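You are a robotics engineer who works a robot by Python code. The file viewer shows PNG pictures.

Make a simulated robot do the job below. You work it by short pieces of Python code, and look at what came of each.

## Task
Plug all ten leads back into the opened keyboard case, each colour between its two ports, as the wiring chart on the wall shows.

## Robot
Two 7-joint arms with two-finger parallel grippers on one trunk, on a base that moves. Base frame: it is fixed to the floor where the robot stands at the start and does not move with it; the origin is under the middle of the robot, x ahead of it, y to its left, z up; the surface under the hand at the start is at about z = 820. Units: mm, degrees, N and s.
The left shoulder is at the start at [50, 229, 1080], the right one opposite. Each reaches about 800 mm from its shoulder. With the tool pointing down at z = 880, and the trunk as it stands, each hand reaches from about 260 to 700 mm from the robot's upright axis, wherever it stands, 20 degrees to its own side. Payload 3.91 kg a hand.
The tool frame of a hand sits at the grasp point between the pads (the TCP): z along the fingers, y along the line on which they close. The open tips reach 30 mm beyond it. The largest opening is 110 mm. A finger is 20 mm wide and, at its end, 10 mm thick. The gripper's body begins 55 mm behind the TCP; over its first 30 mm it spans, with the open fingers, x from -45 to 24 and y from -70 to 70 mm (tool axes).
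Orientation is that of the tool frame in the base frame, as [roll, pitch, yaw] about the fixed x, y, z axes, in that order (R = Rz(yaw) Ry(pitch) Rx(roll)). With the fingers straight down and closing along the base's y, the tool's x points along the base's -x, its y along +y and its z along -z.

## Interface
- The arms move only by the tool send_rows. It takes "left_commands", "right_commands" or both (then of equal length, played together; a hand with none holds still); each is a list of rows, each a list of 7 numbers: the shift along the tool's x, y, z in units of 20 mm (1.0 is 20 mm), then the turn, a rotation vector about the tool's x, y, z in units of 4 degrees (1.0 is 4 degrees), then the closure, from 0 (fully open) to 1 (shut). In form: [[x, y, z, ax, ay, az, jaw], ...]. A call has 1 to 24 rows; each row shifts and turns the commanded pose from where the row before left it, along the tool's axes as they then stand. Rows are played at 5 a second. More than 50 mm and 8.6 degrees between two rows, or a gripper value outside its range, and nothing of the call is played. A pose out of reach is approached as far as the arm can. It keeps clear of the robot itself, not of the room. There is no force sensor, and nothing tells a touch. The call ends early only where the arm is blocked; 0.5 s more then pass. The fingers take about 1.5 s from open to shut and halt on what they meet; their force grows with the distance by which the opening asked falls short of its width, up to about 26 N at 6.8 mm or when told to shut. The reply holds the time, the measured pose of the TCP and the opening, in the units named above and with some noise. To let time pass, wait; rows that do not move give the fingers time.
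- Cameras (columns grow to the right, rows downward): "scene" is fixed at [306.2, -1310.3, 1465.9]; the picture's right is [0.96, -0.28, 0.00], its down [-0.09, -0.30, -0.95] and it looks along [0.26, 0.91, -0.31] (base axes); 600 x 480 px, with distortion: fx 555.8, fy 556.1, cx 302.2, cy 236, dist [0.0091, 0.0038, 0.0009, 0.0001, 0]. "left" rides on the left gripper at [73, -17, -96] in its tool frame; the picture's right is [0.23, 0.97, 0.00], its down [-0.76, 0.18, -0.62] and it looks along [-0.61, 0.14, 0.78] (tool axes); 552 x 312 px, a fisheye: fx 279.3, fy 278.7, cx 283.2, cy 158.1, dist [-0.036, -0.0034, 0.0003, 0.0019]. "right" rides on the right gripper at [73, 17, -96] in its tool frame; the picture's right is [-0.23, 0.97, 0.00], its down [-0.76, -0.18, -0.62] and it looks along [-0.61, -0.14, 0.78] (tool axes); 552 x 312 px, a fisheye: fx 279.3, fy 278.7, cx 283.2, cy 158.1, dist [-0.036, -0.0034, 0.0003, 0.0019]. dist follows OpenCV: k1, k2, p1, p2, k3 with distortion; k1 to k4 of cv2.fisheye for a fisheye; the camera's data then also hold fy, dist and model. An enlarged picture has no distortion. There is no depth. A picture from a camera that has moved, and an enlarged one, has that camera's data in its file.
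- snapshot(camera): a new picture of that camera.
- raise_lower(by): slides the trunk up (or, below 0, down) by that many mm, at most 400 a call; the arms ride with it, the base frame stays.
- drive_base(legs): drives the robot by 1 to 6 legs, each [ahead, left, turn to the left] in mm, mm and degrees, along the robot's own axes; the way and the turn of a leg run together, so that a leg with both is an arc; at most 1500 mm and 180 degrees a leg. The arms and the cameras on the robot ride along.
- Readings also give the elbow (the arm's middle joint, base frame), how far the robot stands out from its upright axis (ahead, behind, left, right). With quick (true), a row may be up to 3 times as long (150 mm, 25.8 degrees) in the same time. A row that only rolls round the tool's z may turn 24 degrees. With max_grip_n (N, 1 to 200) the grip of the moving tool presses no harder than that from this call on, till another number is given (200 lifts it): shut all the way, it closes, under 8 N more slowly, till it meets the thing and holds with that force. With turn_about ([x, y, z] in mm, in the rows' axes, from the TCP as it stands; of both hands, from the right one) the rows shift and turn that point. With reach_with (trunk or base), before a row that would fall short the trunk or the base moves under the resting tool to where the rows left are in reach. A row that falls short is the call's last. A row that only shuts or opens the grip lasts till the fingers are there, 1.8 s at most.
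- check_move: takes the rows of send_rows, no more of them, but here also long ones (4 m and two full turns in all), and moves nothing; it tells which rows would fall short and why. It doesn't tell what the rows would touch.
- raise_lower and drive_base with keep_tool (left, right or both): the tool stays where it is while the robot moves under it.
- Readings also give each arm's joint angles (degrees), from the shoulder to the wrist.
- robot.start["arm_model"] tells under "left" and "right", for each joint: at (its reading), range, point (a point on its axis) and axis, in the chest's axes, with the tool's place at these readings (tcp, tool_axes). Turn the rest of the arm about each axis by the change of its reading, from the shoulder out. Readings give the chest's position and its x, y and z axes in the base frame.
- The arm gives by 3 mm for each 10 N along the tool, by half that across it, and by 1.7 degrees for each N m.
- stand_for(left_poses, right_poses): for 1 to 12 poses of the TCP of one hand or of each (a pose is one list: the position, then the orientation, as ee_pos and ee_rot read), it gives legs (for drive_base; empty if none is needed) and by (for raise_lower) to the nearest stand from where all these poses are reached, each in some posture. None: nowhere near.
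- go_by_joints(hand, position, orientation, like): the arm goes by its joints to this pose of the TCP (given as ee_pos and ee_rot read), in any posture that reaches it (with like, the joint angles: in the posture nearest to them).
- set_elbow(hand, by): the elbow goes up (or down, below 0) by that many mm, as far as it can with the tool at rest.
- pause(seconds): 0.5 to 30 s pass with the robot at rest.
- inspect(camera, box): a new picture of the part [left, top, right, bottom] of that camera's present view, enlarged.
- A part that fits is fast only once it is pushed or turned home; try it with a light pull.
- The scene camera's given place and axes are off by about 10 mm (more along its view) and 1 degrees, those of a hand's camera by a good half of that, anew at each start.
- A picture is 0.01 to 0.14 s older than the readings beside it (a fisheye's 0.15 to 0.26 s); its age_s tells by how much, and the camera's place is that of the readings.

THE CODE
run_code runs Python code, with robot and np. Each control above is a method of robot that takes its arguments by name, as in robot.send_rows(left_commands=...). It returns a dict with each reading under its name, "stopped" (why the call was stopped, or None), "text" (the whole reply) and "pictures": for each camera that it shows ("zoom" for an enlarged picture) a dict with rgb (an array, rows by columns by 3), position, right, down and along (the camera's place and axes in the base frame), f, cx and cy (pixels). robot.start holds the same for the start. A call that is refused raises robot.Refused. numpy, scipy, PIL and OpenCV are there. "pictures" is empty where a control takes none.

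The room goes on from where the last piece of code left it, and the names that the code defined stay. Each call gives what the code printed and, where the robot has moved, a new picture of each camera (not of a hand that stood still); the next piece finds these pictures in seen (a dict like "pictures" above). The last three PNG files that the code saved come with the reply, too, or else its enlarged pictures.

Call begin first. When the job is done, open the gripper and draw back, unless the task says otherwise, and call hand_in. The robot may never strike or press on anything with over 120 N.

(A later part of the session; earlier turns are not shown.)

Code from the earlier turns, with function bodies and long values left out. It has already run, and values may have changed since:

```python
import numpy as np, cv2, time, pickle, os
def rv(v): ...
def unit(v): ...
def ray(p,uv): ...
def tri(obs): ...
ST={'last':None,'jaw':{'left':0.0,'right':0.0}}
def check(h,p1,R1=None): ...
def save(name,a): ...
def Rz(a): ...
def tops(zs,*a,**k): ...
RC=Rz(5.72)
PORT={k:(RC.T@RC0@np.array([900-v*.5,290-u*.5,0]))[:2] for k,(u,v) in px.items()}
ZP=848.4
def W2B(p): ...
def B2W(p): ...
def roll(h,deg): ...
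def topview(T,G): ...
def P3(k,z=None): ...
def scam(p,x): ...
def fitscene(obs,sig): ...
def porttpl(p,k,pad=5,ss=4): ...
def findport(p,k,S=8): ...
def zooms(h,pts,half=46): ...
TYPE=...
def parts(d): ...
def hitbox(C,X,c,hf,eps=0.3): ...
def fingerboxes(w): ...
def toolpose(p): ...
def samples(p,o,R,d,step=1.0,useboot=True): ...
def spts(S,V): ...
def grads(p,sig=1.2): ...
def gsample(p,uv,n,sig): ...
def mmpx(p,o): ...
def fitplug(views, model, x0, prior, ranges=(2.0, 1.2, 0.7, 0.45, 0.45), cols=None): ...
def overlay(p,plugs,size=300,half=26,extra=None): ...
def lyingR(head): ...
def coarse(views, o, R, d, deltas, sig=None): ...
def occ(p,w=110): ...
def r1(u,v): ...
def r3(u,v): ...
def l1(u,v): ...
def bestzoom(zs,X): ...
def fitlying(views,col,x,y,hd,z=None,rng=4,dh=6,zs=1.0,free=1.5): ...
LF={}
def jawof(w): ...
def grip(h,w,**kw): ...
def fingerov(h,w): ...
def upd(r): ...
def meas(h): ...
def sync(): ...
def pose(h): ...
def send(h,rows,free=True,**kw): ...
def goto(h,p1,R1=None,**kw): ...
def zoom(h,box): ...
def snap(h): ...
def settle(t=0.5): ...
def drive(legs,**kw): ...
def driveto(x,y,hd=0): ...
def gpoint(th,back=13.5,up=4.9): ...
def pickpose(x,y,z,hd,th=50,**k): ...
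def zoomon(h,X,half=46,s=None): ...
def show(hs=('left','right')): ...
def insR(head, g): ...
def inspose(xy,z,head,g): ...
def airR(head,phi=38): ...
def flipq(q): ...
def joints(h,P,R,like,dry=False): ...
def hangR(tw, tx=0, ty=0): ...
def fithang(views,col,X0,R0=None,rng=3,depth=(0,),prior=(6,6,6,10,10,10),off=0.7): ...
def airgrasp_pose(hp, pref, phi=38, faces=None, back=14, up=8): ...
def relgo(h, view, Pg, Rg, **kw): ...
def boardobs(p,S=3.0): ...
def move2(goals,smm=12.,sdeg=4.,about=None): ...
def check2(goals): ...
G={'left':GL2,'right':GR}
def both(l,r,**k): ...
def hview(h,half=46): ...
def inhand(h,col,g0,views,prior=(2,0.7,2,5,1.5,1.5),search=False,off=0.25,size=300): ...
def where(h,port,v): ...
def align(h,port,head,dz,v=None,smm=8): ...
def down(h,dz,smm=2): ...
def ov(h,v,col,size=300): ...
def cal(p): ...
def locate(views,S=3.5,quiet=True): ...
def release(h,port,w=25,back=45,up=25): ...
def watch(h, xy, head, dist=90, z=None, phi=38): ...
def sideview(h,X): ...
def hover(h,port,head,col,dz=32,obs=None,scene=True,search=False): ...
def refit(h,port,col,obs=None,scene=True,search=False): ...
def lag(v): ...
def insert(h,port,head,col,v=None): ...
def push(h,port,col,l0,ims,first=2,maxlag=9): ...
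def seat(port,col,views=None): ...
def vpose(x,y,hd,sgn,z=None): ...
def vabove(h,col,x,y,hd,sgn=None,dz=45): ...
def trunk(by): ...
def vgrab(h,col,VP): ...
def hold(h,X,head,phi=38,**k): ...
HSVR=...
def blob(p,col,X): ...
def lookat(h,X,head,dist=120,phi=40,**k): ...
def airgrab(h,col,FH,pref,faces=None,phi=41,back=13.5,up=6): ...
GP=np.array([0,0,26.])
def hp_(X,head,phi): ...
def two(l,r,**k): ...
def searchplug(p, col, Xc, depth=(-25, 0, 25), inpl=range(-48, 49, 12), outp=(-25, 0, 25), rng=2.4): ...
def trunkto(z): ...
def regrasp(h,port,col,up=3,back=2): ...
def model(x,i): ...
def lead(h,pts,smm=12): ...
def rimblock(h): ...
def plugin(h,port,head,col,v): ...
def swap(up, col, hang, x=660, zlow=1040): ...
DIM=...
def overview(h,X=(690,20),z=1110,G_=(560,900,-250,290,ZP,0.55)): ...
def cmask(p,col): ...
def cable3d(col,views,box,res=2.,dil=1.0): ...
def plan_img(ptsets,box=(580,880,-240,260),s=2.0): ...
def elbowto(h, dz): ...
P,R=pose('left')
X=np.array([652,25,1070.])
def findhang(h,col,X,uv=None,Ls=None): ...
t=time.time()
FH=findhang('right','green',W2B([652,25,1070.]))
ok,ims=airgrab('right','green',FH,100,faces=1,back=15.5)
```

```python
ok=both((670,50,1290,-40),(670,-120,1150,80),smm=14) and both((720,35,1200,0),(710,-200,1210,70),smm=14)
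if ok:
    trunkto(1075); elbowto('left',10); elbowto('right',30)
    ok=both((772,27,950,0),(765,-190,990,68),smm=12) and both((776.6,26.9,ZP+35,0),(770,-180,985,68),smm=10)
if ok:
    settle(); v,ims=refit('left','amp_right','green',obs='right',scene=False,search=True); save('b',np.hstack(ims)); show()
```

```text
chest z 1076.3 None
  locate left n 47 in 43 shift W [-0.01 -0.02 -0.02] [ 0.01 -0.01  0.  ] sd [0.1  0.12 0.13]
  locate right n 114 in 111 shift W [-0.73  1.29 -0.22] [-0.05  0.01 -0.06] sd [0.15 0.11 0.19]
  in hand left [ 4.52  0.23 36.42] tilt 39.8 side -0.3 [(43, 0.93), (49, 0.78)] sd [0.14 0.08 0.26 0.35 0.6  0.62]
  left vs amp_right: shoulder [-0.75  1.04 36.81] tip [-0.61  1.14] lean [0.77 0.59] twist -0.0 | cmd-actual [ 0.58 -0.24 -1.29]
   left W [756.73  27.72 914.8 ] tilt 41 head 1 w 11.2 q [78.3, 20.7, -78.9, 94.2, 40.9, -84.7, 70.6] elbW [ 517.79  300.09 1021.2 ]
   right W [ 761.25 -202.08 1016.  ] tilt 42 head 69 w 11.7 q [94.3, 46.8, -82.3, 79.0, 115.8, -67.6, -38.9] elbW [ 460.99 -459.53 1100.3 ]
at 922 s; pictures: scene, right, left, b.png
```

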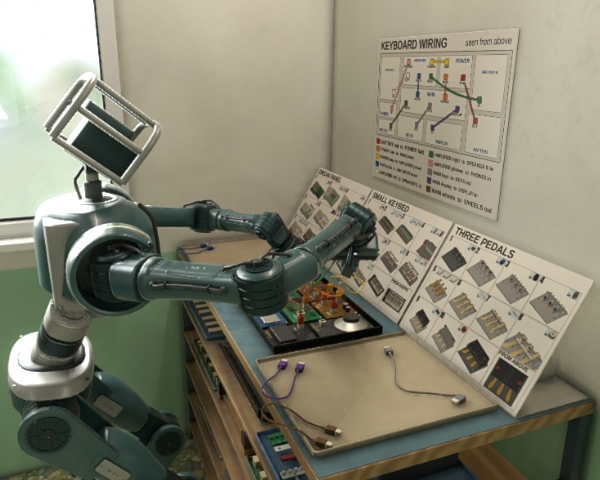

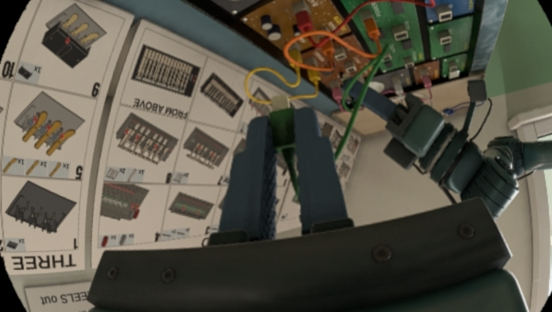

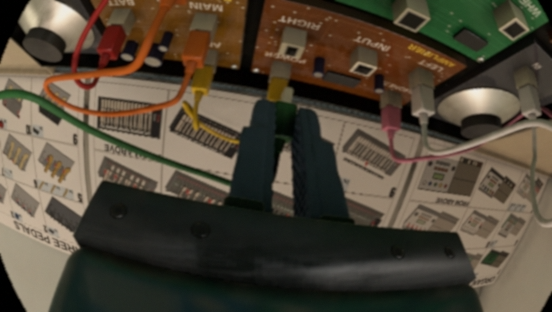

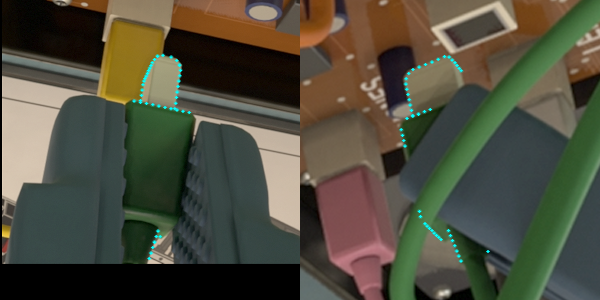

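```python
ok,im=plugin('left','amp_right',0,'green',v); print(ok); save('a',np.hstack(im))
if ok:
    release('left','amp_right',w=24,back=45,up=45); P,R=pose('left'); goto('left',P+W2B([-50,-10,80]),R); grip('left',70)
    lead('right',[(820,-190,990,80),(810,-240,920,90),(735,-215,900,90)])
    watch('left',PORT['spkR'],-35,dist=150,z=ZP+130,phi=25)
    v,ims=hover('right','spkR',90,'green',obs='left',scene=False,search=True); save('b',np.hstack(ims)); show()
```

```text
fingertip below shoulder by -1.4
  left vs amp_right: shoulder [-0.14 -0.3  14.34] tip [-0.11 -0.25] lean [0.17 0.31] twist 0.0 | cmd-actual [ 0.64  0.35 -1.57]
  left vs amp_right: shoulder [-0.1  -0.19  7.92] tip [-0.01 -0.13] lean [0.51 0.36] twist 0.0 | cmd-actual [ 0.78  0.26 -3.37]
  left vs amp_right: shoulder [-0.28 -0.17  4.01] tip [-0.12 -0.14] lean [0.9  0.19] twist 0.1 | cmd-actual [ 1.16  0.19 -8.32]
  left vs amp_right: shoulder [-0.33 -0.11  0.95] tip [-0.19 -0.09] lean [0.82 0.11] twist 0.1 | cmd-actual [ 1.18  0.07 -7.29]
  left vs amp_right: shoulder [-0.36 -0.1   0.18] tip [-0.18 -0.09] lean [1.04 0.07] twist 0.1 | cmd-actual [ 1.32  0.05 -8.44]
  pull test:
  left vs amp_right: shoulder [-0.22 -0.07  0.18] tip [-0.25 -0.06] lean [-0.17  0.08] twist 0.0 | cmd-actual [ 0.53 -0.    0.21]
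True
  locate right n 67 in 66 shift W [ 0.    0.01 -0.05] [ 0.01  0.   -0.  ] sd [0.09 0.08 0.1 ]
  locate left n 101 in 97 shift W [1.31 1.13 0.7 ] [-0.07 -0.04 -0.03] sd [0.11 0.17 0.14]
  in hand right [ 5.62 -0.16 34.91] tilt 38.8 side 0.4 [(41, 0.88), (61, 0.9)] sd [0.14 0.08 0.23 0.44 0.67 0.76]
  right vs spkR: shoulder [-0.83 -0.67 35.6 ] tip [-0.84 -0.12] lean [-0.01  3.06] twist -0.1 | cmd-actual [-0.13 -2.11 -1.64]
   left W [ 583.92  -50.05 1013.6 ] tilt 25 head -35 w 69.5 q [85.5, 14.6, -65.3, 112.0, 72.4, -100.5, 55.4] elbW [ 533.71  270.45 1063.3 ]
   right W [ 717.53 -166.95  912.6 ] tilt 42 head 91 w 11.7 q [79.0, 44.2, -77.6, 80.5, 117.0, -70.2, -61.1] elbW [ 466.56 -451.15 1040.5 ]
at 947 s; pictures: scene, right, left, a.png, b.png
```

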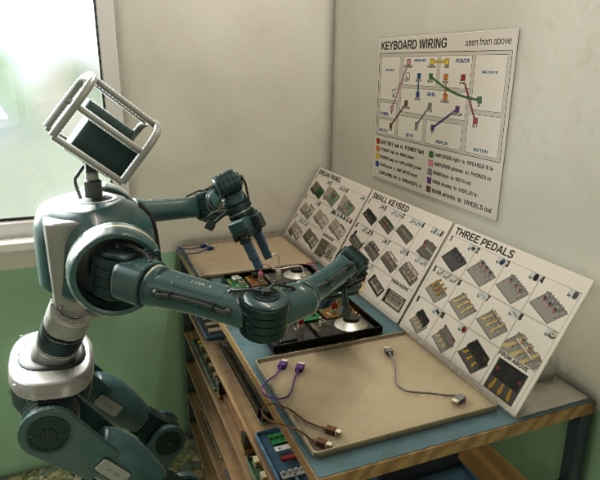

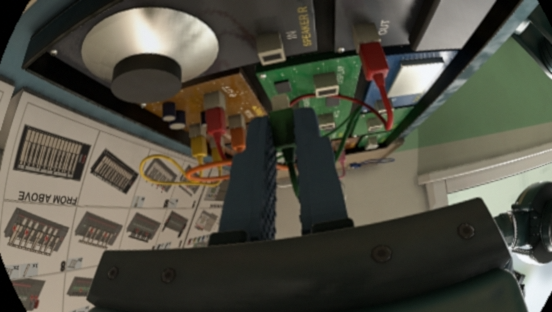

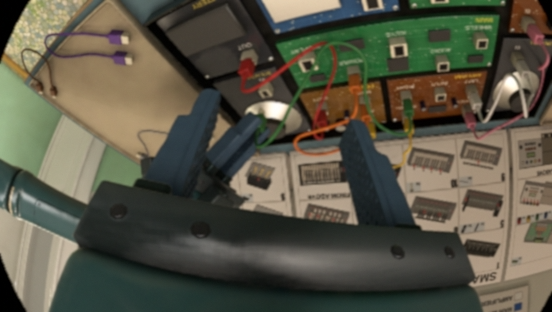

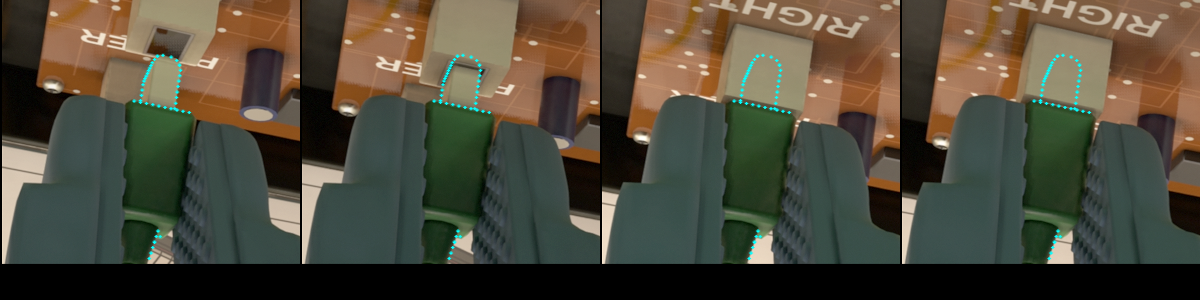

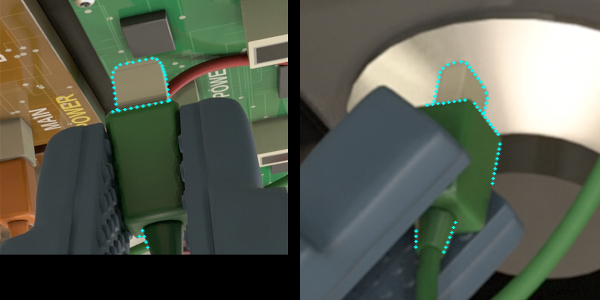

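```python
ok,im=plugin('right','spkR',90,'green',v); print(ok); save('a',np.hstack(im))
if ok:
    release('right','spkR',w=24,back=45,up=45); P,R=pose('right'); goto('right',P+W2B([-40,-40,90]),R); grip('right',100)
    R=airR(50,12); goto('right',W2B([610,-170,1040]),R); grip('left',100); goto('left',W2B([600,90,1050]),airR(-30,12)); elbowto('right',70); settle()
    Xc=W2B([700,-30,870]); vs=[zoomon('left',Xc,half=100),zoomon('right',Xc,half=100)]
    save('b',np.hstack([v['rgb'][::-1,::-1] for v in vs])); show()
```

```text
fingertip below shoulder by -1.1
  right vs spkR: shoulder [-0.68 -1.64 13.41] tip [-0.69 -1.69] lean [-0.06 -0.29] twist -0.1 | cmd-actual [ 0.42 -0.97 -1.13]
  right vs spkR: shoulder [-0.31 -0.54 13.5 ] tip [-0.29 -0.51] lean [0.11 0.18] twist 0.4 | cmd-actual [ 0.33 -1.08 -1.57]
  right vs spkR: shoulder [-0.27 -0.75 12.37] tip [-0.28 -0.81] lean [-0.05 -0.33] twist -0.1 | cmd-actual [ 0.48 -0.82 -1.04]
  right vs spkR: shoulder [-0.15  0.2   7.68] tip [-0.15  0.18] lean [-0.   -0.12] twist -0.2 | cmd-actual [ 0.41 -1.66 -2.66]
  right vs spkR: shoulder [-0.2   0.12  4.36] tip [-0.15  0.19] lean [0.24 0.41] twist -0.1 | cmd-actual [ 0.57 -1.29 -8.17]
  right vs spkR: shoulder [-0.19  0.08  1.59] tip [-0.15  0.14] lean [0.19 0.31] twist -0.1 | cmd-actual [ 0.54 -1.31 -7.43]
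  right vs spkR: shoulder [0.05 0.11 0.17] tip [0.05 0.16] lean [-0.01  0.31] twist 0.0 | cmd-actual [ 0.15 -1.34 -8.02]
  pull test:
  right vs spkR: shoulder [0.08 0.14 0.17] tip [0.02 0.12] lean [-0.3  -0.12] twist -0.1 | cmd-actual [ 0.   -1.6   1.04]
True
   left W [ 600.08   89.24 1049.8 ] tilt 12 head -31 w 100.4 q [99.6, 36.1, -70.5, 109.0, 97.6, -102.2, 44.5] elbW [ 485.85  378.56 1126.2 ]
   right W [ 610.34 -170.58 1041.2 ] tilt 12 head 49 w 100.5 q [106.3, 45.7, -81.2, 108.8, 104.3, -93.9, 16.1] elbW [ 452.18 -460.26 1139.9 ]
at 970 s; pictures: scene, right, left, a.png, b.png
```

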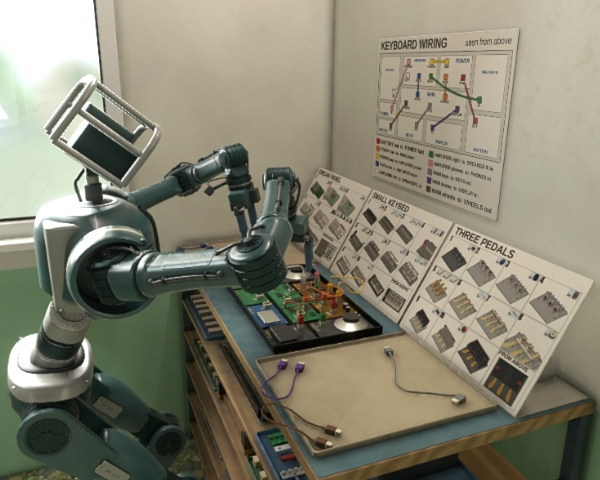

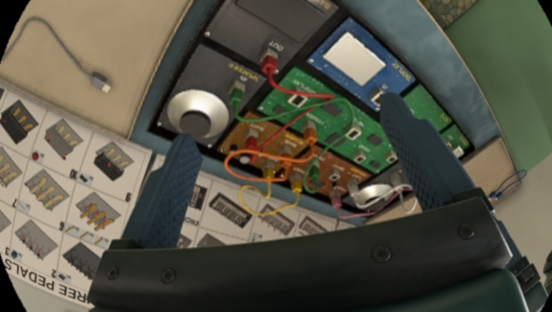

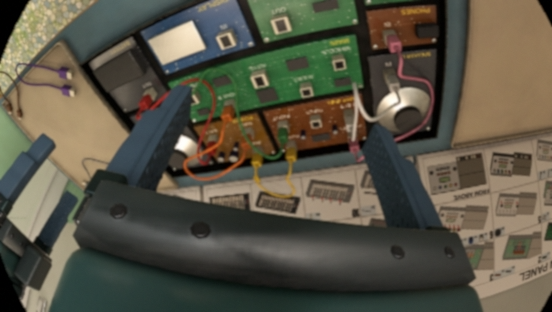

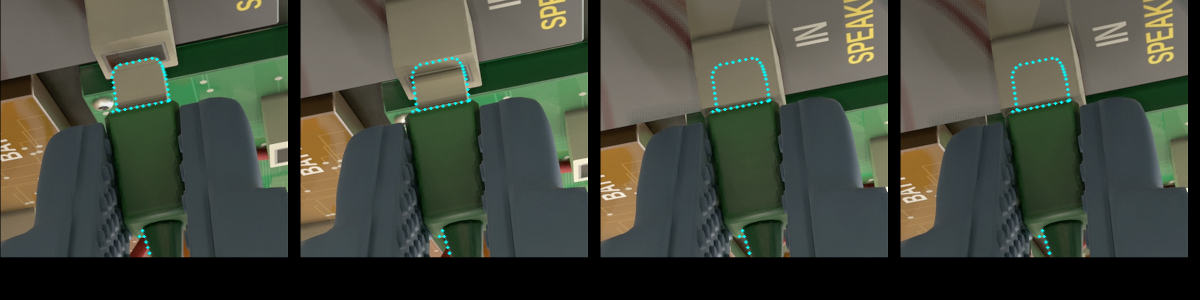

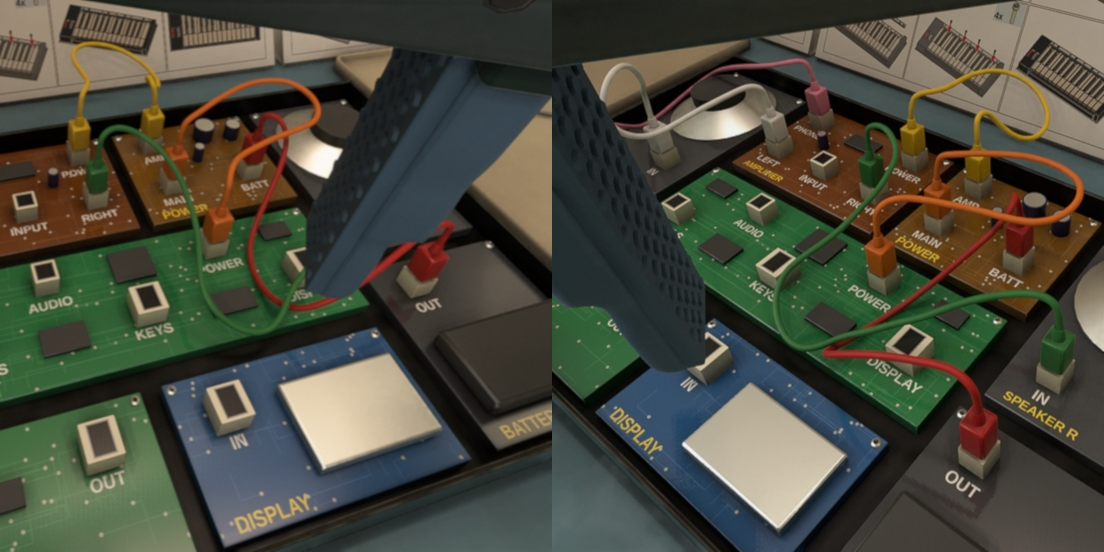

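```python
def dens(pl,n):
    pl=np.array(pl,float); s=np.r_[0,np.cumsum(np.linalg.norm(np.diff(pl,axis=0),axis=1))]; t=np.linspace(0,s[-1],n); return np.c_[np.interp(t,s,pl[:,0]),np.interp(t,s,pl[:,1])]
def curve(pa,A,pb,B,n=22,flip=(True,True)):
    A=dens(A,n); B=dens(B,300)
    if flip[0]: A=551-A
    if flip[1]: B=551-B
    da=ray(pa,A); db=ray(pb,B); c=np.cross(da[:,None],db[None]); D=np.abs(c@(pb['position']-pa['position']))/np.linalg.norm(c,axis=2)
    C=D.copy(); bk=np.zeros_like(D,int); j=np.arange(300)
    for i in range(1,n):
        st=j[:,None]-j[None]; T=C[i-1][None]+np.where(st>=0,0.004*(st-230/n)**2,1e9); bk[i]=T.argmin(1); C[i]+=T.min(1)
    k=int(C[-1].argmin()); idx=[k]
    for i in range(n-1,0,-1): k=bk[i,k]; idx.append(k)
    out=[]
    for i,k in enumerate(idx[::-1]): X,e=tri([(pa,A[i]),(pb,B[k])]); out.append(np.r_[B2W(X),e[0]])
    return np.array(out)
Lp=[(100,150),(103,133),(125,127),(155,142),(180,175),(193,220),(198,270),(210,308),(235,328),(258,333),(278,318),(292,290),(305,272)]
Rp=[(316,150),(318,130),(330,124),(342,135),(340,165),(320,200),(280,235),(245,260),(228,290),(226,320),(238,343),(258,347),(300,335),(350,313),(410,302),(460,295),(495,300),(505,325)]
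cv_=curve(vs[0],Lp,vs[1],Rp); print(np.round(cv_,0))
```

```text
[[776.  25. 880.   0.]
 [780.  22. 891.   0.]
 [783.   9. 890.   0.]
 [774.   1. 891.   0.]
 [765.  -7. 890.   0.]
 [755. -11. 886.   0.]
 [743. -14. 883.   0.]
 [733. -14. 879.   0.]
 [722. -13. 876.   0.]
 [710. -11. 874.   0.]
 [699.  -8. 871.   0.]
 [689.  -5. 868.   0.]
 [680.  -4. 865.   0.]
 [672.  -4. 860.   0.]
 [665.  -6. 854.   0.]
 [658. -12. 851.   0.]
 [654. -20. 848.   0.]
 [651. -29. 848.   0.]
 [654. -40. 849.   0.]
 [660. -47. 853.   0.]
 [666. -56. 857.   0.]
 [670. -63. 862.   0.]]
at 970 s; pictures: none, as the robot has not moved
```

```python
goto('left',W2B([620,230,1050]),airR(-65,25)); grip('right',22)
R=airR(5,0); P=W2B([686,-4.6,866.5-7+30]); print(check('right',P,R))
goto('right',P+[0,0,110],R); goto('right',P+[0,0,35],R,smm=12); settle(); i0=zoomon('right',W2B([686,-4.6,866.5]),half=60)
goto('right',P,R,smm=6); settle(); i1=zoomon('right',W2B([686,-4.6,866.5]),half=60); i2=zoomon('left',W2B([686,-4.6,866.5]),half=46)
save('a',np.hstack([cv2.resize(i['rgb'][::-1,::-1],(400,400)) for i in(i0,i1,i2)]))
```

```text
every row is in reach
at 980 s; pictures: scene, right, left, a.png
```

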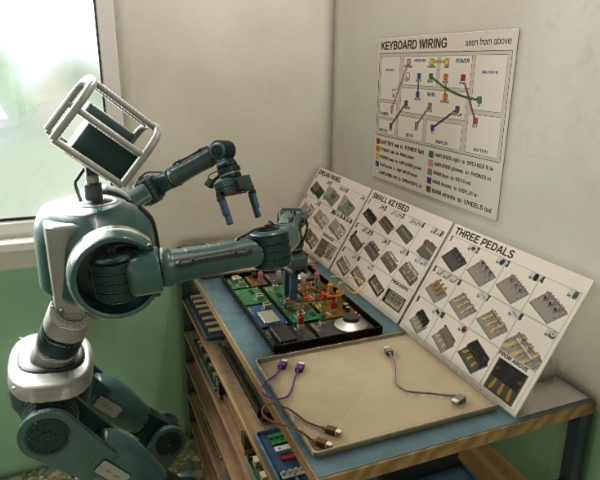

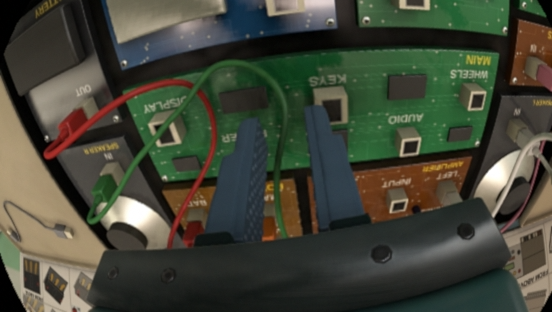

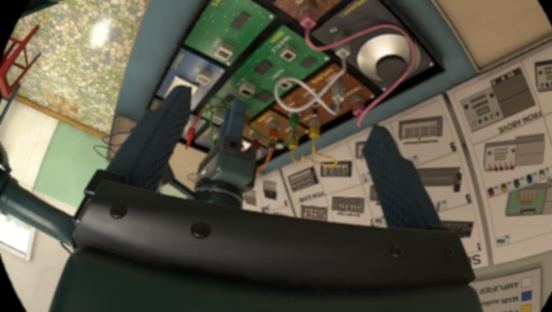

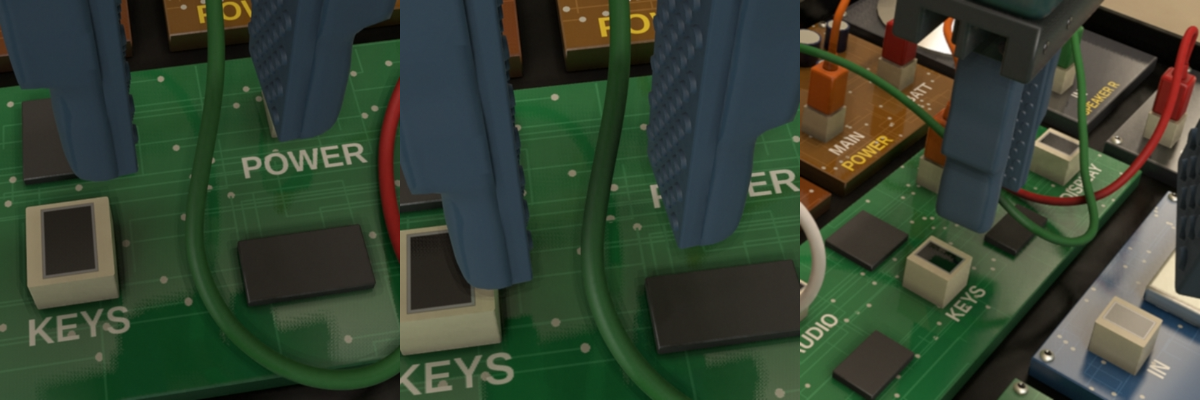

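```python
P,R=pose('right'); goto('right',P-[0,0,3],R); print(grip('right',2.0)); settle(); print(ST['last']['right_grip_width'])
GC=np.array([0,0,20.])
def carry(h,X,head,phi=0):
    R=airR(head,phi); P=W2B(X)-R@GC; c=check(h,P,R)
    if 'every row' not in c: print(c); return False
    goto(h,P,R,about=GC,smm=8,sdeg=4); return True
ims=[]
carry('right',[705,-15,925],15); carry('right',[745,-40,965],50,5); ims.append(zoomon('left',W2B([740,-50,900]),half=70))
carry('right',[800,-55,955],75,8); carry('right',[812,-62,935],75,10); settle(); ims.append(zoomon('left',W2B([760,-60,900]),half=70)); show(['right'])
save('a',np.hstack([i['rgb'][::-1,::-1] for i in ims]))
```

```text
2.6
2.6
   right W [812.22 -66.48 954.4 ] tilt 10 head 75 w 2.6 q [95.2, 1.6, -85.4, 32.7, 95.6, -89.8, -43.4] elbW [ 539.12 -238.42 1106.1 ]
at 990 s; pictures: scene, right, a.png
```

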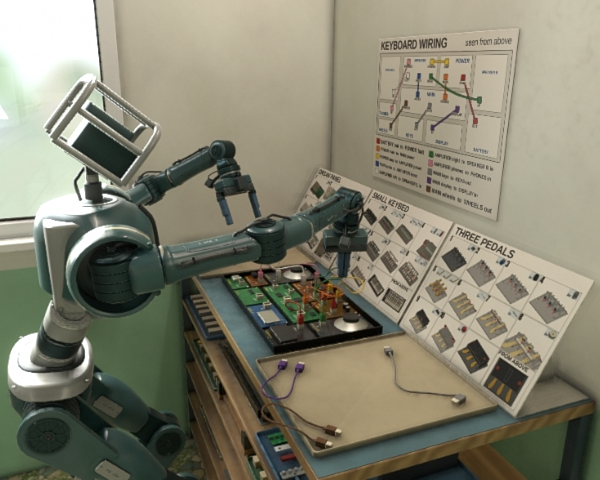

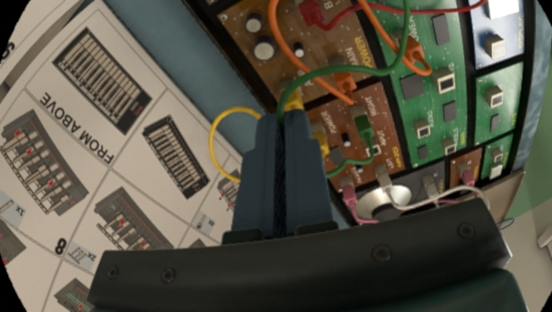

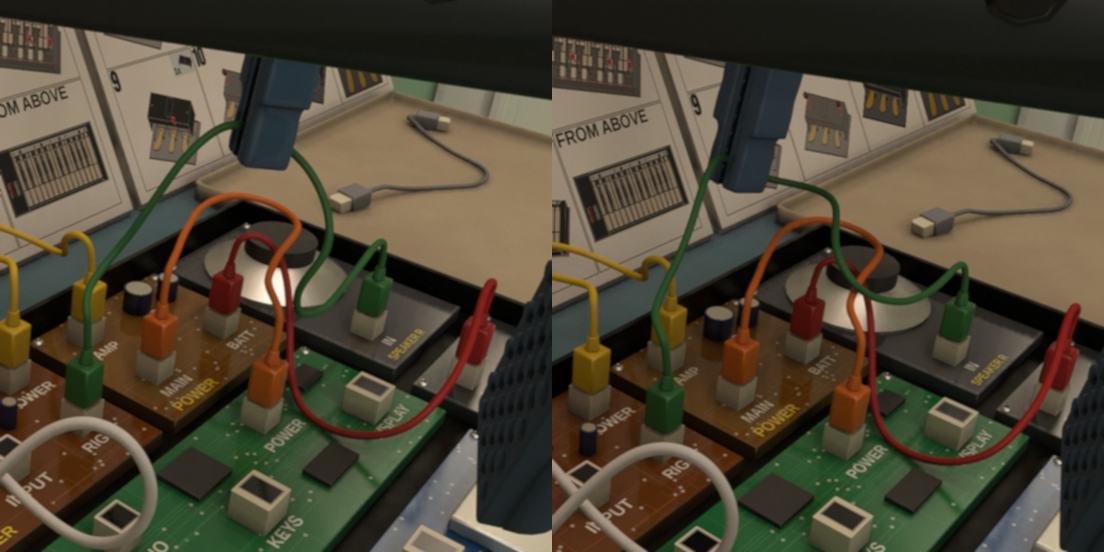

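```python
R=rv(RC@[0,-10,0])@pose('right')[1]; P=W2B([832,-72,915])-R@GC; print(check('right',P,R)); goto('right',P,R,about=GC,smm=5); settle(2)
grip('right',22); settle(); P,R=pose('right'); goto('right',P+W2B([-5,0,70]),R,smm=8); goto('right',W2B([700,-220,1080]),airR(60,25)); settle(1)
save('a',zoomon('left',W2B([750,-40,880]),half=70)['rgb'][::-1,::-1])
```

```text
every row is in reach
at 1000 s; pictures: scene, right, a.png
```

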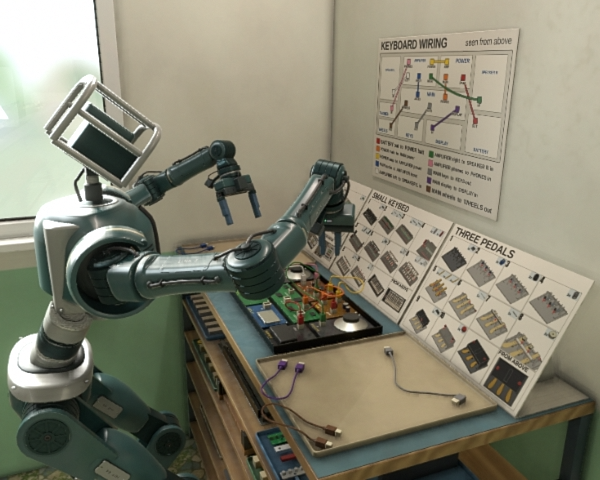

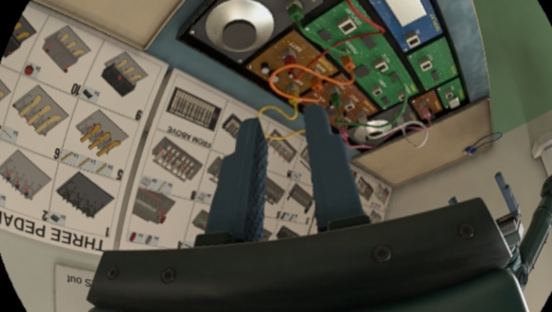

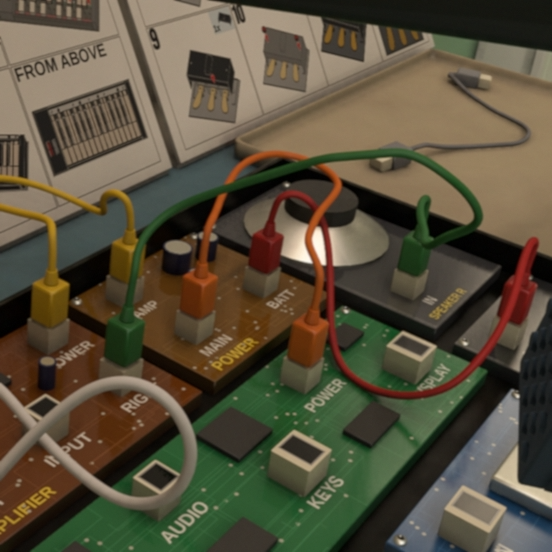

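```python
hold('left',[640,420,1060],-90,10); elbowto('left',40); grip('left',30)
x=LF['blue',1]; P,R=vpose(x[0],x[1],x[3],1); print(check('left',P+[0,0,120],R))
VP=vabove('left','blue',x[0],x[1],x[3],sgn=1)
if VP: save('a',overlay(VP[2],[(W2B(VP[1][:3]),lyingR(VP[1][3]),DIM['sq'])],300,half=35))
```

```text
every row is in reach
  sgn 1 turn 66 every row is in reach
  lying [606.02 578.22 829.64  25.3    0.16  -1.25] [(123, 0.83)]
   left W [596.42 573.41 900.  ] tilt 0 head -9 w 30.4 q [90.3, 79.6, -87.5, 71.2, 89.3, -92.4, -163.7] elbW [ 303.94  511.96 1076.1 ]
at 1009 s; pictures: scene, left, a.png
```

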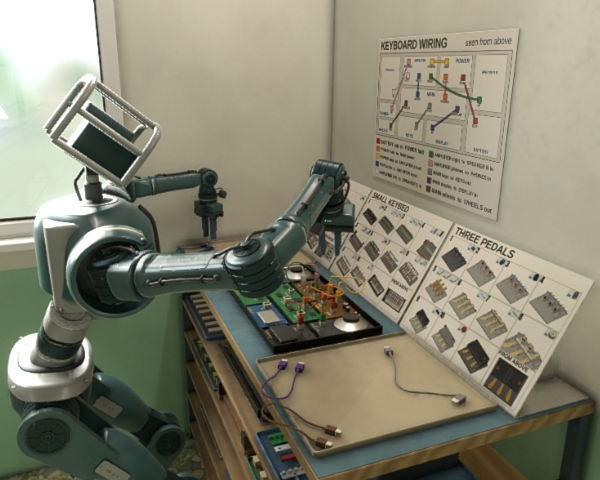

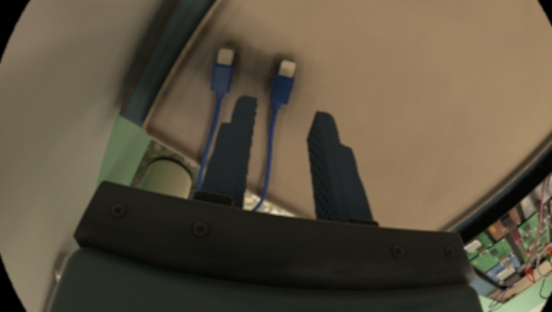

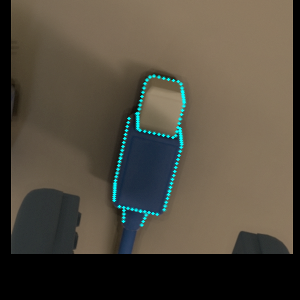

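```python
vgrab('left','blue',VP)
P,R=pose('left'); goto('left',P+W2B([20,-20,90]),R,smm=10); trunkto(1240); P,R=pose('left'); goto('left',P+W2B([20,-130,30]),R,smm=8)
hold('left',[650,370,1275],-70,50,smm=9); hold('left',[640,50,1280],-70,55,smm=9)
grip('right',42); X=[657,8,1055]; hold('right',[600,-200,1150],55,40); lookat('right',X,55,dist=130); settle(4); show()
FH=findhang('right','blue',W2B(X))
if FH: save('a',np.hstack(FH[2]))
```

```text
lying [606.05 578.77 829.86  24.19   0.08   0.02] [(120, 0.95)]
  width 11.8
  chest z 1238.9 None
   left W [ 632.19   69.64 1292.7 ] tilt 55 head -70 w 11.6 q [101.2, 52.5, -72.0, 108.4, 115.5, -58.9, -10.8] elbW [ 424.98  440.13 1282.7 ]
   right W [ 570.13 -117.51 1099.1 ] tilt 40 head 56 w 42.0 q [89.8, 58.8, -87.6, 134.9, 75.0, -54.6, 26.4] elbW [ 408.5  -503.02 1234.9 ]
  hang [ 664.09   20.3  1050.56] axis [ 0.43  0.57 -0.69] twist 53.4 [(101, 0.72)] sd [0.85 1.33 0.46 0.92 0.71 0.71]
  hang [ 644.9    -1.46 1054.79] axis [ 0.01  0.01 -1.  ] twist 75.2 [(110, 0.95)] sd [0.48 0.77 0.24 0.91 0.59 0.93]
at 1042 s; pictures: scene, right, left, a.png
```

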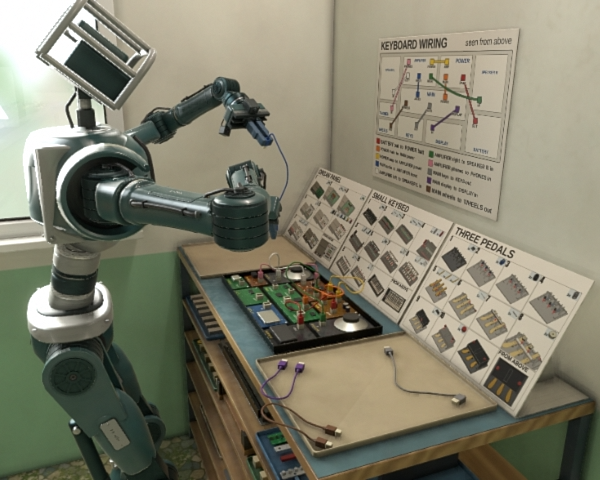

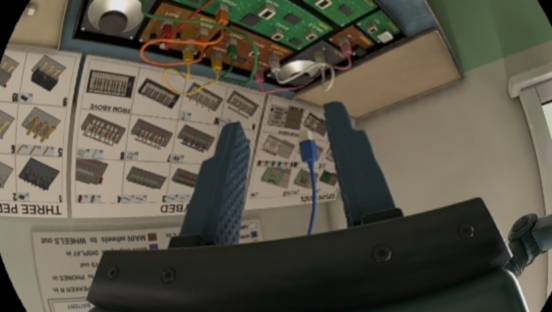

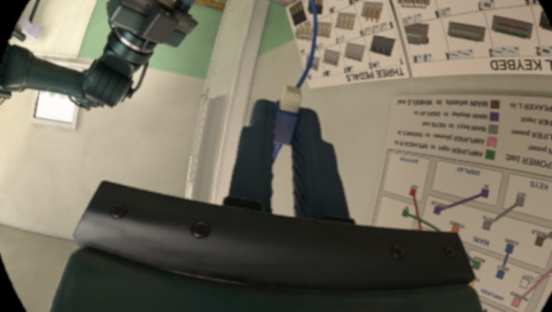

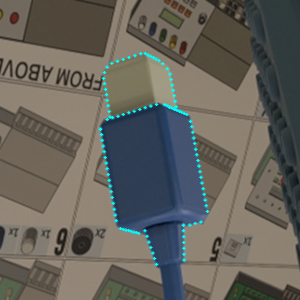

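```python
def swap(up,col,hang,x=660,zlow=1040,look=True):
    lo='left' if up=='right' else 'right'; s=1 if up=='left' else -1; dv=hang-60; lat=min(190,hang-70)
    def tw(u,l,**k): return two(u,l,**k) if up=='left' else two(l,u,**k)
    zm=zlow+dv*0.55
    ok=tw((x,s*lat/2,zm-35,-s*55,42),(x,-s*lat/2,zm+35,s*72,55),smm=14)
    ok=ok and tw((x,s*lat/2,zm+40,-s*70,45),(x,-s*lat/2,zm-50,s*72,55),smm=14)
    ok=ok and tw((x,s*42,zlow+dv,-s*70,45),(x,-s*38,zlow,s*72,55),smm=12)
    if not ok: return None
    settle(); grip(lo,42); G.pop(lo,None); P,R=pose(lo); goto(lo,P+W2B([-15,-s*55,0]),R,smm=15); grip(lo,80)
    X=[x,s*14,zlow+dv-hang+28]; lookat(lo,X,s*62,dist=125); settle(3)
    return findhang(lo,col,W2B(X)) if look else X
ok,ims=airgrab('right','blue',FH,60,back=15.5); print(ok)
if ok:
    FH=swap('right','blue',225,zlow=1080); show()
    if FH: ims+=FH[2]; print(RC.T@FH[0][1])
save('a',np.hstack(ims))
```

```text
heading 75 faces 0
  hang [ 644.34   -0.98 1054.77] axis [ 0.    0.02 -1.  ] twist 76.8 [(111, 0.98)] sd [0.19 0.82 0.22 1.17 0.33 0.58]
  hang [ 644.41   -1.22 1054.85] axis [ 0.    0.01 -1.  ] twist 76.8 [(111, 0.98)] sd [0.19 0.82 0.22 1.17 0.32 0.57]
  hang [ 644.68    0.77 1054.96] axis [ 0.    0.01 -1.  ] twist 77.1 [(106, 0.97)] sd [0.14 0.55 0.21 1.05 0.33 0.56]
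  rest along 1.4 side -1.1 up -0.1 turn [-0.45 -0.09  0.05]
  width 11.7
  in hand right [ 3.95  0.15 38.71] tilt 41.1 side 0.3 [(46, 0.96)] sd [0.43 0.12 0.84 1.2  0.73 0.75]
True
  no blob
   left W [ 588.91  115.18 1095.  ] tilt 40 head -61 w 79.9 q [85.4, 64.6, -85.1, 127.8, 88.0, -51.9, 1.4] elbW [ 372.77  478.73 1229.  ]
   right W [ 655.46  -59.22 1262.8 ] tilt 45 head 69 w 11.7 q [100.8, 40.1, -74.9, 102.3, 106.4, -64.6, -4.2] elbW [ 476.05 -433.61 1294.2 ]
at 1062 s; pictures: scene, right, left, a.png
```

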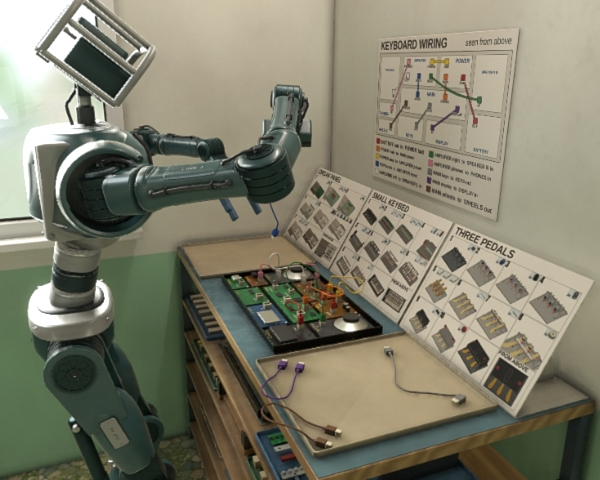

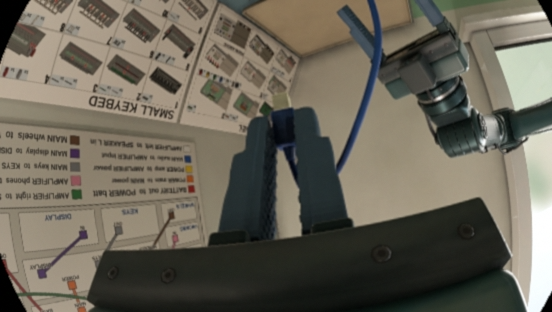

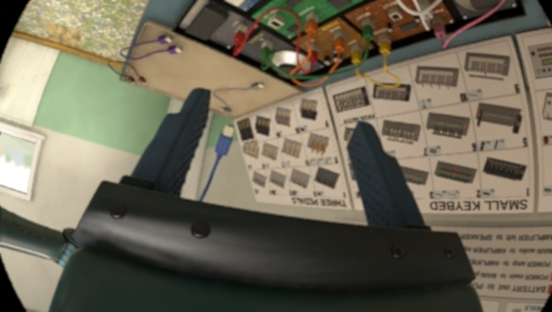

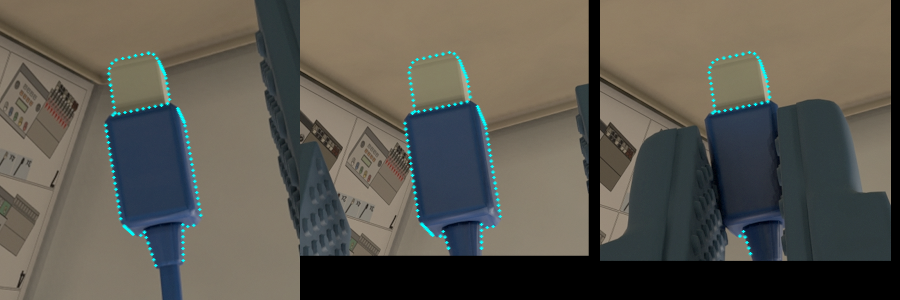

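```python
def findat(h,col,uvh,uvs=None,L=None):
    s=cal(snap(h))
    if uvs is not None:
        X,e=tri([(s,uvh),(cal(snap('scene')),uvs)]); print('  tri',B2W(X),e); L=np.linalg.norm(X-s['position'])
    Xc=s['position']+ray(s,uvh)[0]*L; z=zoomon(h,Xc,s=s); hp,ims=searchplug(z,col,Xc,depth=(-12,0,12),outp=(-40,-20,0,20,40),rng=3.6); print(RC.T@hp[1])
    return hp,z,ims
FH=findat('left','blue',[224,145],[276,232]); save('a',np.hstack(FH[2]))
```

```text
tri [ 632.2   -41.63 1061.24] [0.73, 0.73]
  hang [ 629.53  -34.14 1051.81] axis [-0.05  0.49 -0.87] twist 16.4 [(114, 0.99)] sd [0.55 0.94 0.27 0.89 0.56 0.51]
[[ 0.95  0.29 -0.05]
 [ 0.28 -0.83  0.49]
 [ 0.1  -0.48 -0.87]]
at 1062 s; pictures: a.png
```

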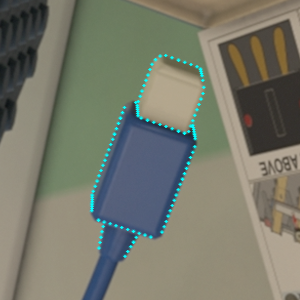

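```python
HSVR['blue']=((212,240),(.38,1))
P0,R0=pose('right'); g0=P0+R0@GP; Rz_=Rz(-55); g1=W2B([675,-30,1250]); R1=Rz_@R0; print(check('right',g1-R1@GP,R1))
goto('right',g1-R1@GP,R1,about=GP,smm=6,sdeg=2.5); o=g1+Rz_@(FH[0][0]-g0); Rp=Rz_@FH[0][1]; print(B2W(o))
lookat('left',B2W(o),-50,dist=110); settle(3)
z=zoomon('left',o); hp,ims=fithang([z],'blue',o,Rp,rng=10,depth=(-10,0,10),prior=(10,10,10,15,15,15)); print(RC.T@hp[1]); FH=(hp,z,ims); save('a',np.hstack(ims)); show()
```

```text
every row is in reach
[ 663.31    0.38 1056.97]
  hang [ 659.77   -0.35 1056.2 ] axis [ 0.35  0.33 -0.88] twist 138.7 [(110, 0.91)] sd [0.77 0.67 0.29 0.8  0.79 0.83]
[[ 0.75 -0.56  0.35]
 [-0.66 -0.67  0.33]
 [ 0.05 -0.48 -0.88]]
   left W [ 578.6   100.53 1102.9 ] tilt 40 head -50 w 79.9 q [86.5, 62.2, -84.9, 134.6, 73.5, -55.8, 27.1] elbW [ 388.26  473.86 1234.9 ]
   right W [ 657.65  -35.32 1269.7 ] tilt 45 head 15 w 11.7 q [116.6, 25.8, -88.2, 110.0, 74.5, -79.7, 73.2] elbW [ 488.11 -363.46 1370.9 ]
at 1070 s; pictures: scene, right, left, a.png
```

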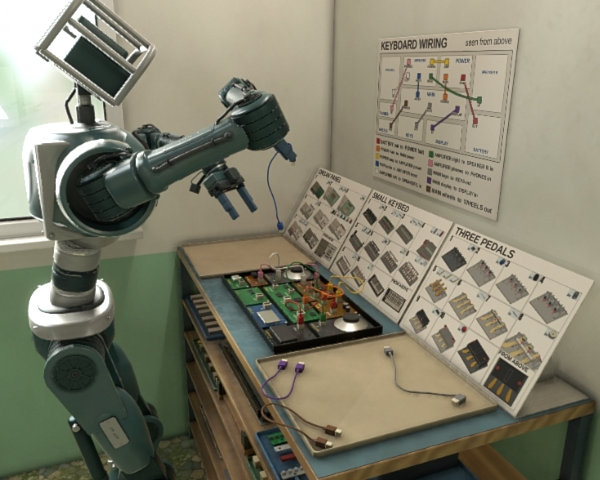

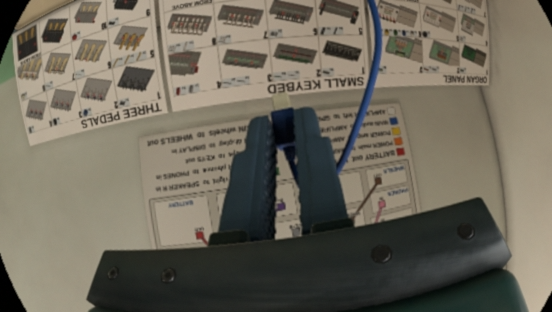

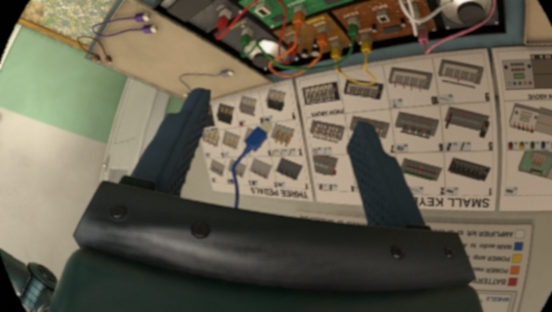

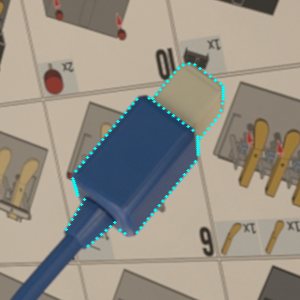

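```python
ok,ims=airgrab('left','blue',FH,-40,back=15.5); print(ok); save('a',np.hstack(ims))
ok=ok and both((670,60,1110,-10),(680,-70,1220,45),smm=12) and both((680,72,1150,0),(690,-75,1190,70),smm=12)
if ok:
    trunkto(1075); elbowto('left',20); elbowto('right',50)
    ok=both((690,72,905,0),(700,-55,990,68),smm=12) and both((776.5,74.4,ZP+38,0),(775,-45,985,66),smm=10)
if ok:
    settle(); v,ims=refit('left','amp_input','blue',obs='right',scene=False,search=True); save('b',np.hstack(ims)); show()
```

```text
heading -41 faces 0
  hang [ 663.73   -1.34 1056.14] axis [ 0.33  0.35 -0.88] twist 143.9 [(102, 0.89)] sd [0.9  0.36 0.19 0.71 1.21 1.14]
  hang [ 663.5    -1.07 1056.28] axis [ 0.33  0.35 -0.88] twist 143.3 [(107, 0.93)] sd [0.92 0.38 0.2  0.66 1.22 0.95]
  hang [ 661.86   -1.62 1056.3 ] axis [ 0.35  0.33 -0.88] twist 142.4 [(110, 0.9)] sd [0.71 0.19 0.2  0.45 0.99 0.73]
  rest along -2.0 side -0.4 up -0.2 turn [-0.06 -1.91 -0.1 ]
  hang [ 664.56   -0.96 1056.71] axis [ 0.33  0.34 -0.88] twist 147.2 [(110, 0.83)] sd [1.06 0.28 0.28 0.57 1.29 0.73]
  rest along 1.9 side 0.2 up -0.6 turn [-3.13  1.37 -3.64]
  width 11.8
  in hand left [ 4.41  0.74 39.13] tilt 42.1 side -0.5 [(47, 0.94)] sd [0.48 0.16 1.06 1.21 0.74 0.71]
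True
  chest z 1073.4 None
  locate left n 32 in 31 shift W [-0.02  0.04 -0.02] [-0.   -0.01 -0.01] sd [0.12 0.18 0.17]
  locate right n 69 in 68 shift W [-1.2   0.14  0.19] [0.06 0.   0.08] sd [0.26 0.16 0.28]
  in hand left [ 5.76  0.31 36.15] tilt 41.0 side -0.1 [(47, 0.91), (42, 0.69)] sd [0.14 0.08 0.28 0.38 0.62 0.6 ]
  left vs amp_input: shoulder [-4.   -0.96 39.92] tip [-3.77 -0.85] lean [1.29 0.62] twist 0.4 | cmd-actual [ 1.46  0.12 -0.68]
   left W [754.08  72.5  918.1 ] tilt 42 head 1 w 11.8 q [80.8, 29.5, -81.1, 100.7, 43.0, -81.6, 70.8] elbW [ 503.23  343.35 1032.1 ]
   right W [ 765.14  -66.89 1015.  ] tilt 41 head 66 w 11.7 q [94.8, 30.6, -81.6, 79.0, 104.2, -62.1, -19.0] elbW [ 506.03 -391.18 1096.7 ]
at 1092 s; pictures: scene, right, left, a.png, b.png
```

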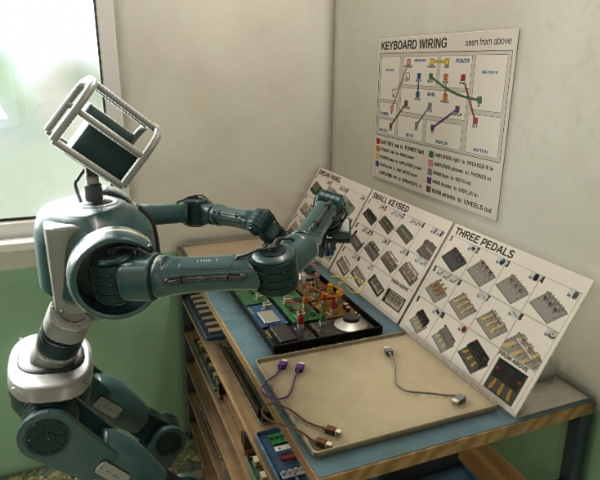

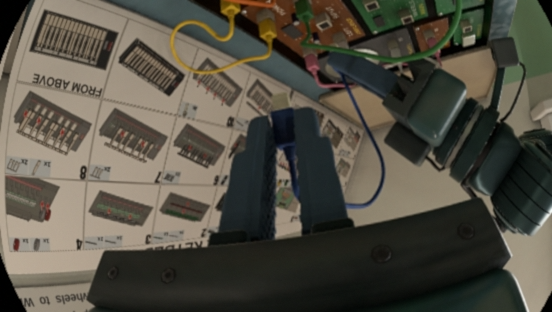

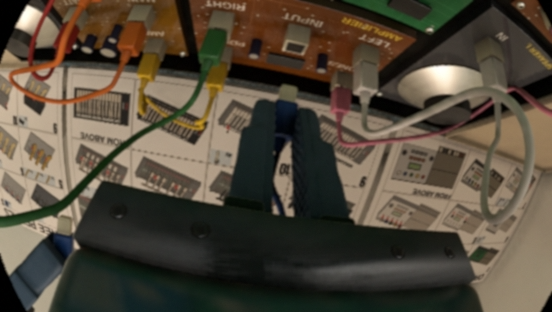

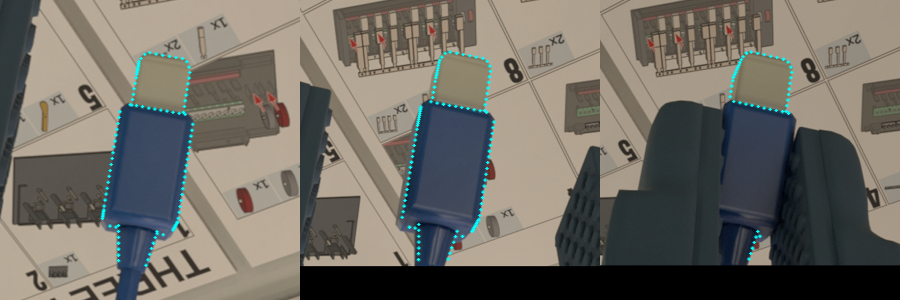

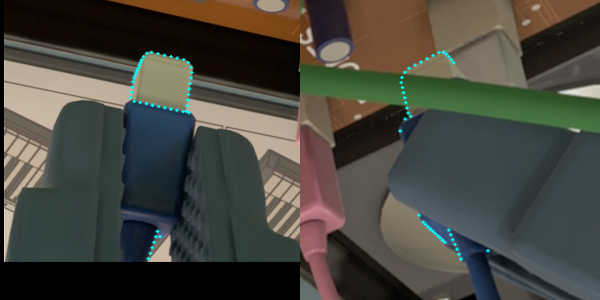

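```python
ok,im=plugin('left','amp_input',0,'blue',v); print(ok); save('a',np.hstack(im))
if ok:
    release('left','amp_input',w=24,back=60,up=35); P,R=pose('left'); goto('left',P+W2B([-60,10,30]),R); goto('left',P+W2B([-70,110,130]),R); grip('left',80); elbowto('left',30)
    watch('left',PORT['main_audio'],-65,dist=185,z=ZP+135,phi=30)
    lead('right',[(770,30,985,20),(735,72,950,0)])
    v,ims=hover('right','main_audio',0,'blue',obs='left',scene=True,search=True); save('b',np.hstack(ims)); show()
```

```text
fingertip below shoulder by -1.9
  left vs amp_input: shoulder [-1.11 -0.52 14.28] tip [-1.12 -0.51] lean [-0.06  0.04] twist -0.1 | cmd-actual [ 1.83  0.42 -0.99]
  left vs amp_input: shoulder [-0.85 -0.38 13.11] tip [-0.86 -0.38] lean [-0.04  0.04] twist -0.1 | cmd-actual [ 2.12  0.55 -1.12]
  left vs amp_input: shoulder [ 0.43 -0.08 13.04] tip [ 0.42 -0.07] lean [-0.05  0.04] twist -0.1 | cmd-actual [ 1.25  0.43 -1.17]
  left vs amp_input: shoulder [-0.3  -0.05  7.34] tip [-0.26 -0.05] lean [0.19 0.01] twist -0.0 | cmd-actual [ 2.11  0.4  -2.43]
  left vs amp_input: shoulder [-0.31 -0.04  0.82] tip [-0.2  -0.04] lean [0.63 0.03] twist -0.0 | cmd-actual [ 2.35  0.41 -4.76]
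  left vs amp_input: shoulder [-0.31 -0.05  0.16] tip [-0.18 -0.05] lean [ 0.72 -0.  ] twist -0.0 | cmd-actual [ 2.41  0.39 -6.06]
  pull test:
  left vs amp_input: shoulder [-0.23 -0.03  0.14] tip [-0.26 -0.02] lean [-0.13  0.01] twist -0.1 | cmd-actual [1.87 0.37 0.76]
True
  locate right n 75 in 70 shift W [-0.02 -0.01 -0.02] [ 0.   -0.01  0.  ] sd [0.06 0.08 0.09]
  locate left n 125 in 115 shift W [ 0.11 -1.55  0.41] [ 0.01 -0.02  0.07] sd [0.13 0.11 0.16]
  in hand right [ 3.69 -0.03 39.72] tilt 41.7 side 0.4 [(47, 0.96), (50, 0.84), (54, 0.69)] sd [0.11 0.07 0.2  0.31 0.57 0.57]
  right vs main_audio: shoulder [ 0.06  0.32 32.24] tip [-0.09  0.38] lean [-0.84  0.32] twist 0.5 | cmd-actual [ 1.17 -0.11 -1.47]
   left W [ 634.98  258.   1015.6 ] tilt 30 head -65 w 80.4 q [84.9, 68.7, -63.8, 104.5, 108.0, -84.7, -27.3] elbW [ 356.31  493.04 1072.7 ]
   right W [697.62  74.74 911.1 ] tilt 41 head 0 w 11.7 q [98.9, -2.0, -102.8, 86.7, 58.0, -78.3, 95.4] elbW [ 536.38 -219.65 1117.1 ]
at 1122 s; pictures: scene, right, left, a.png, b.png
```

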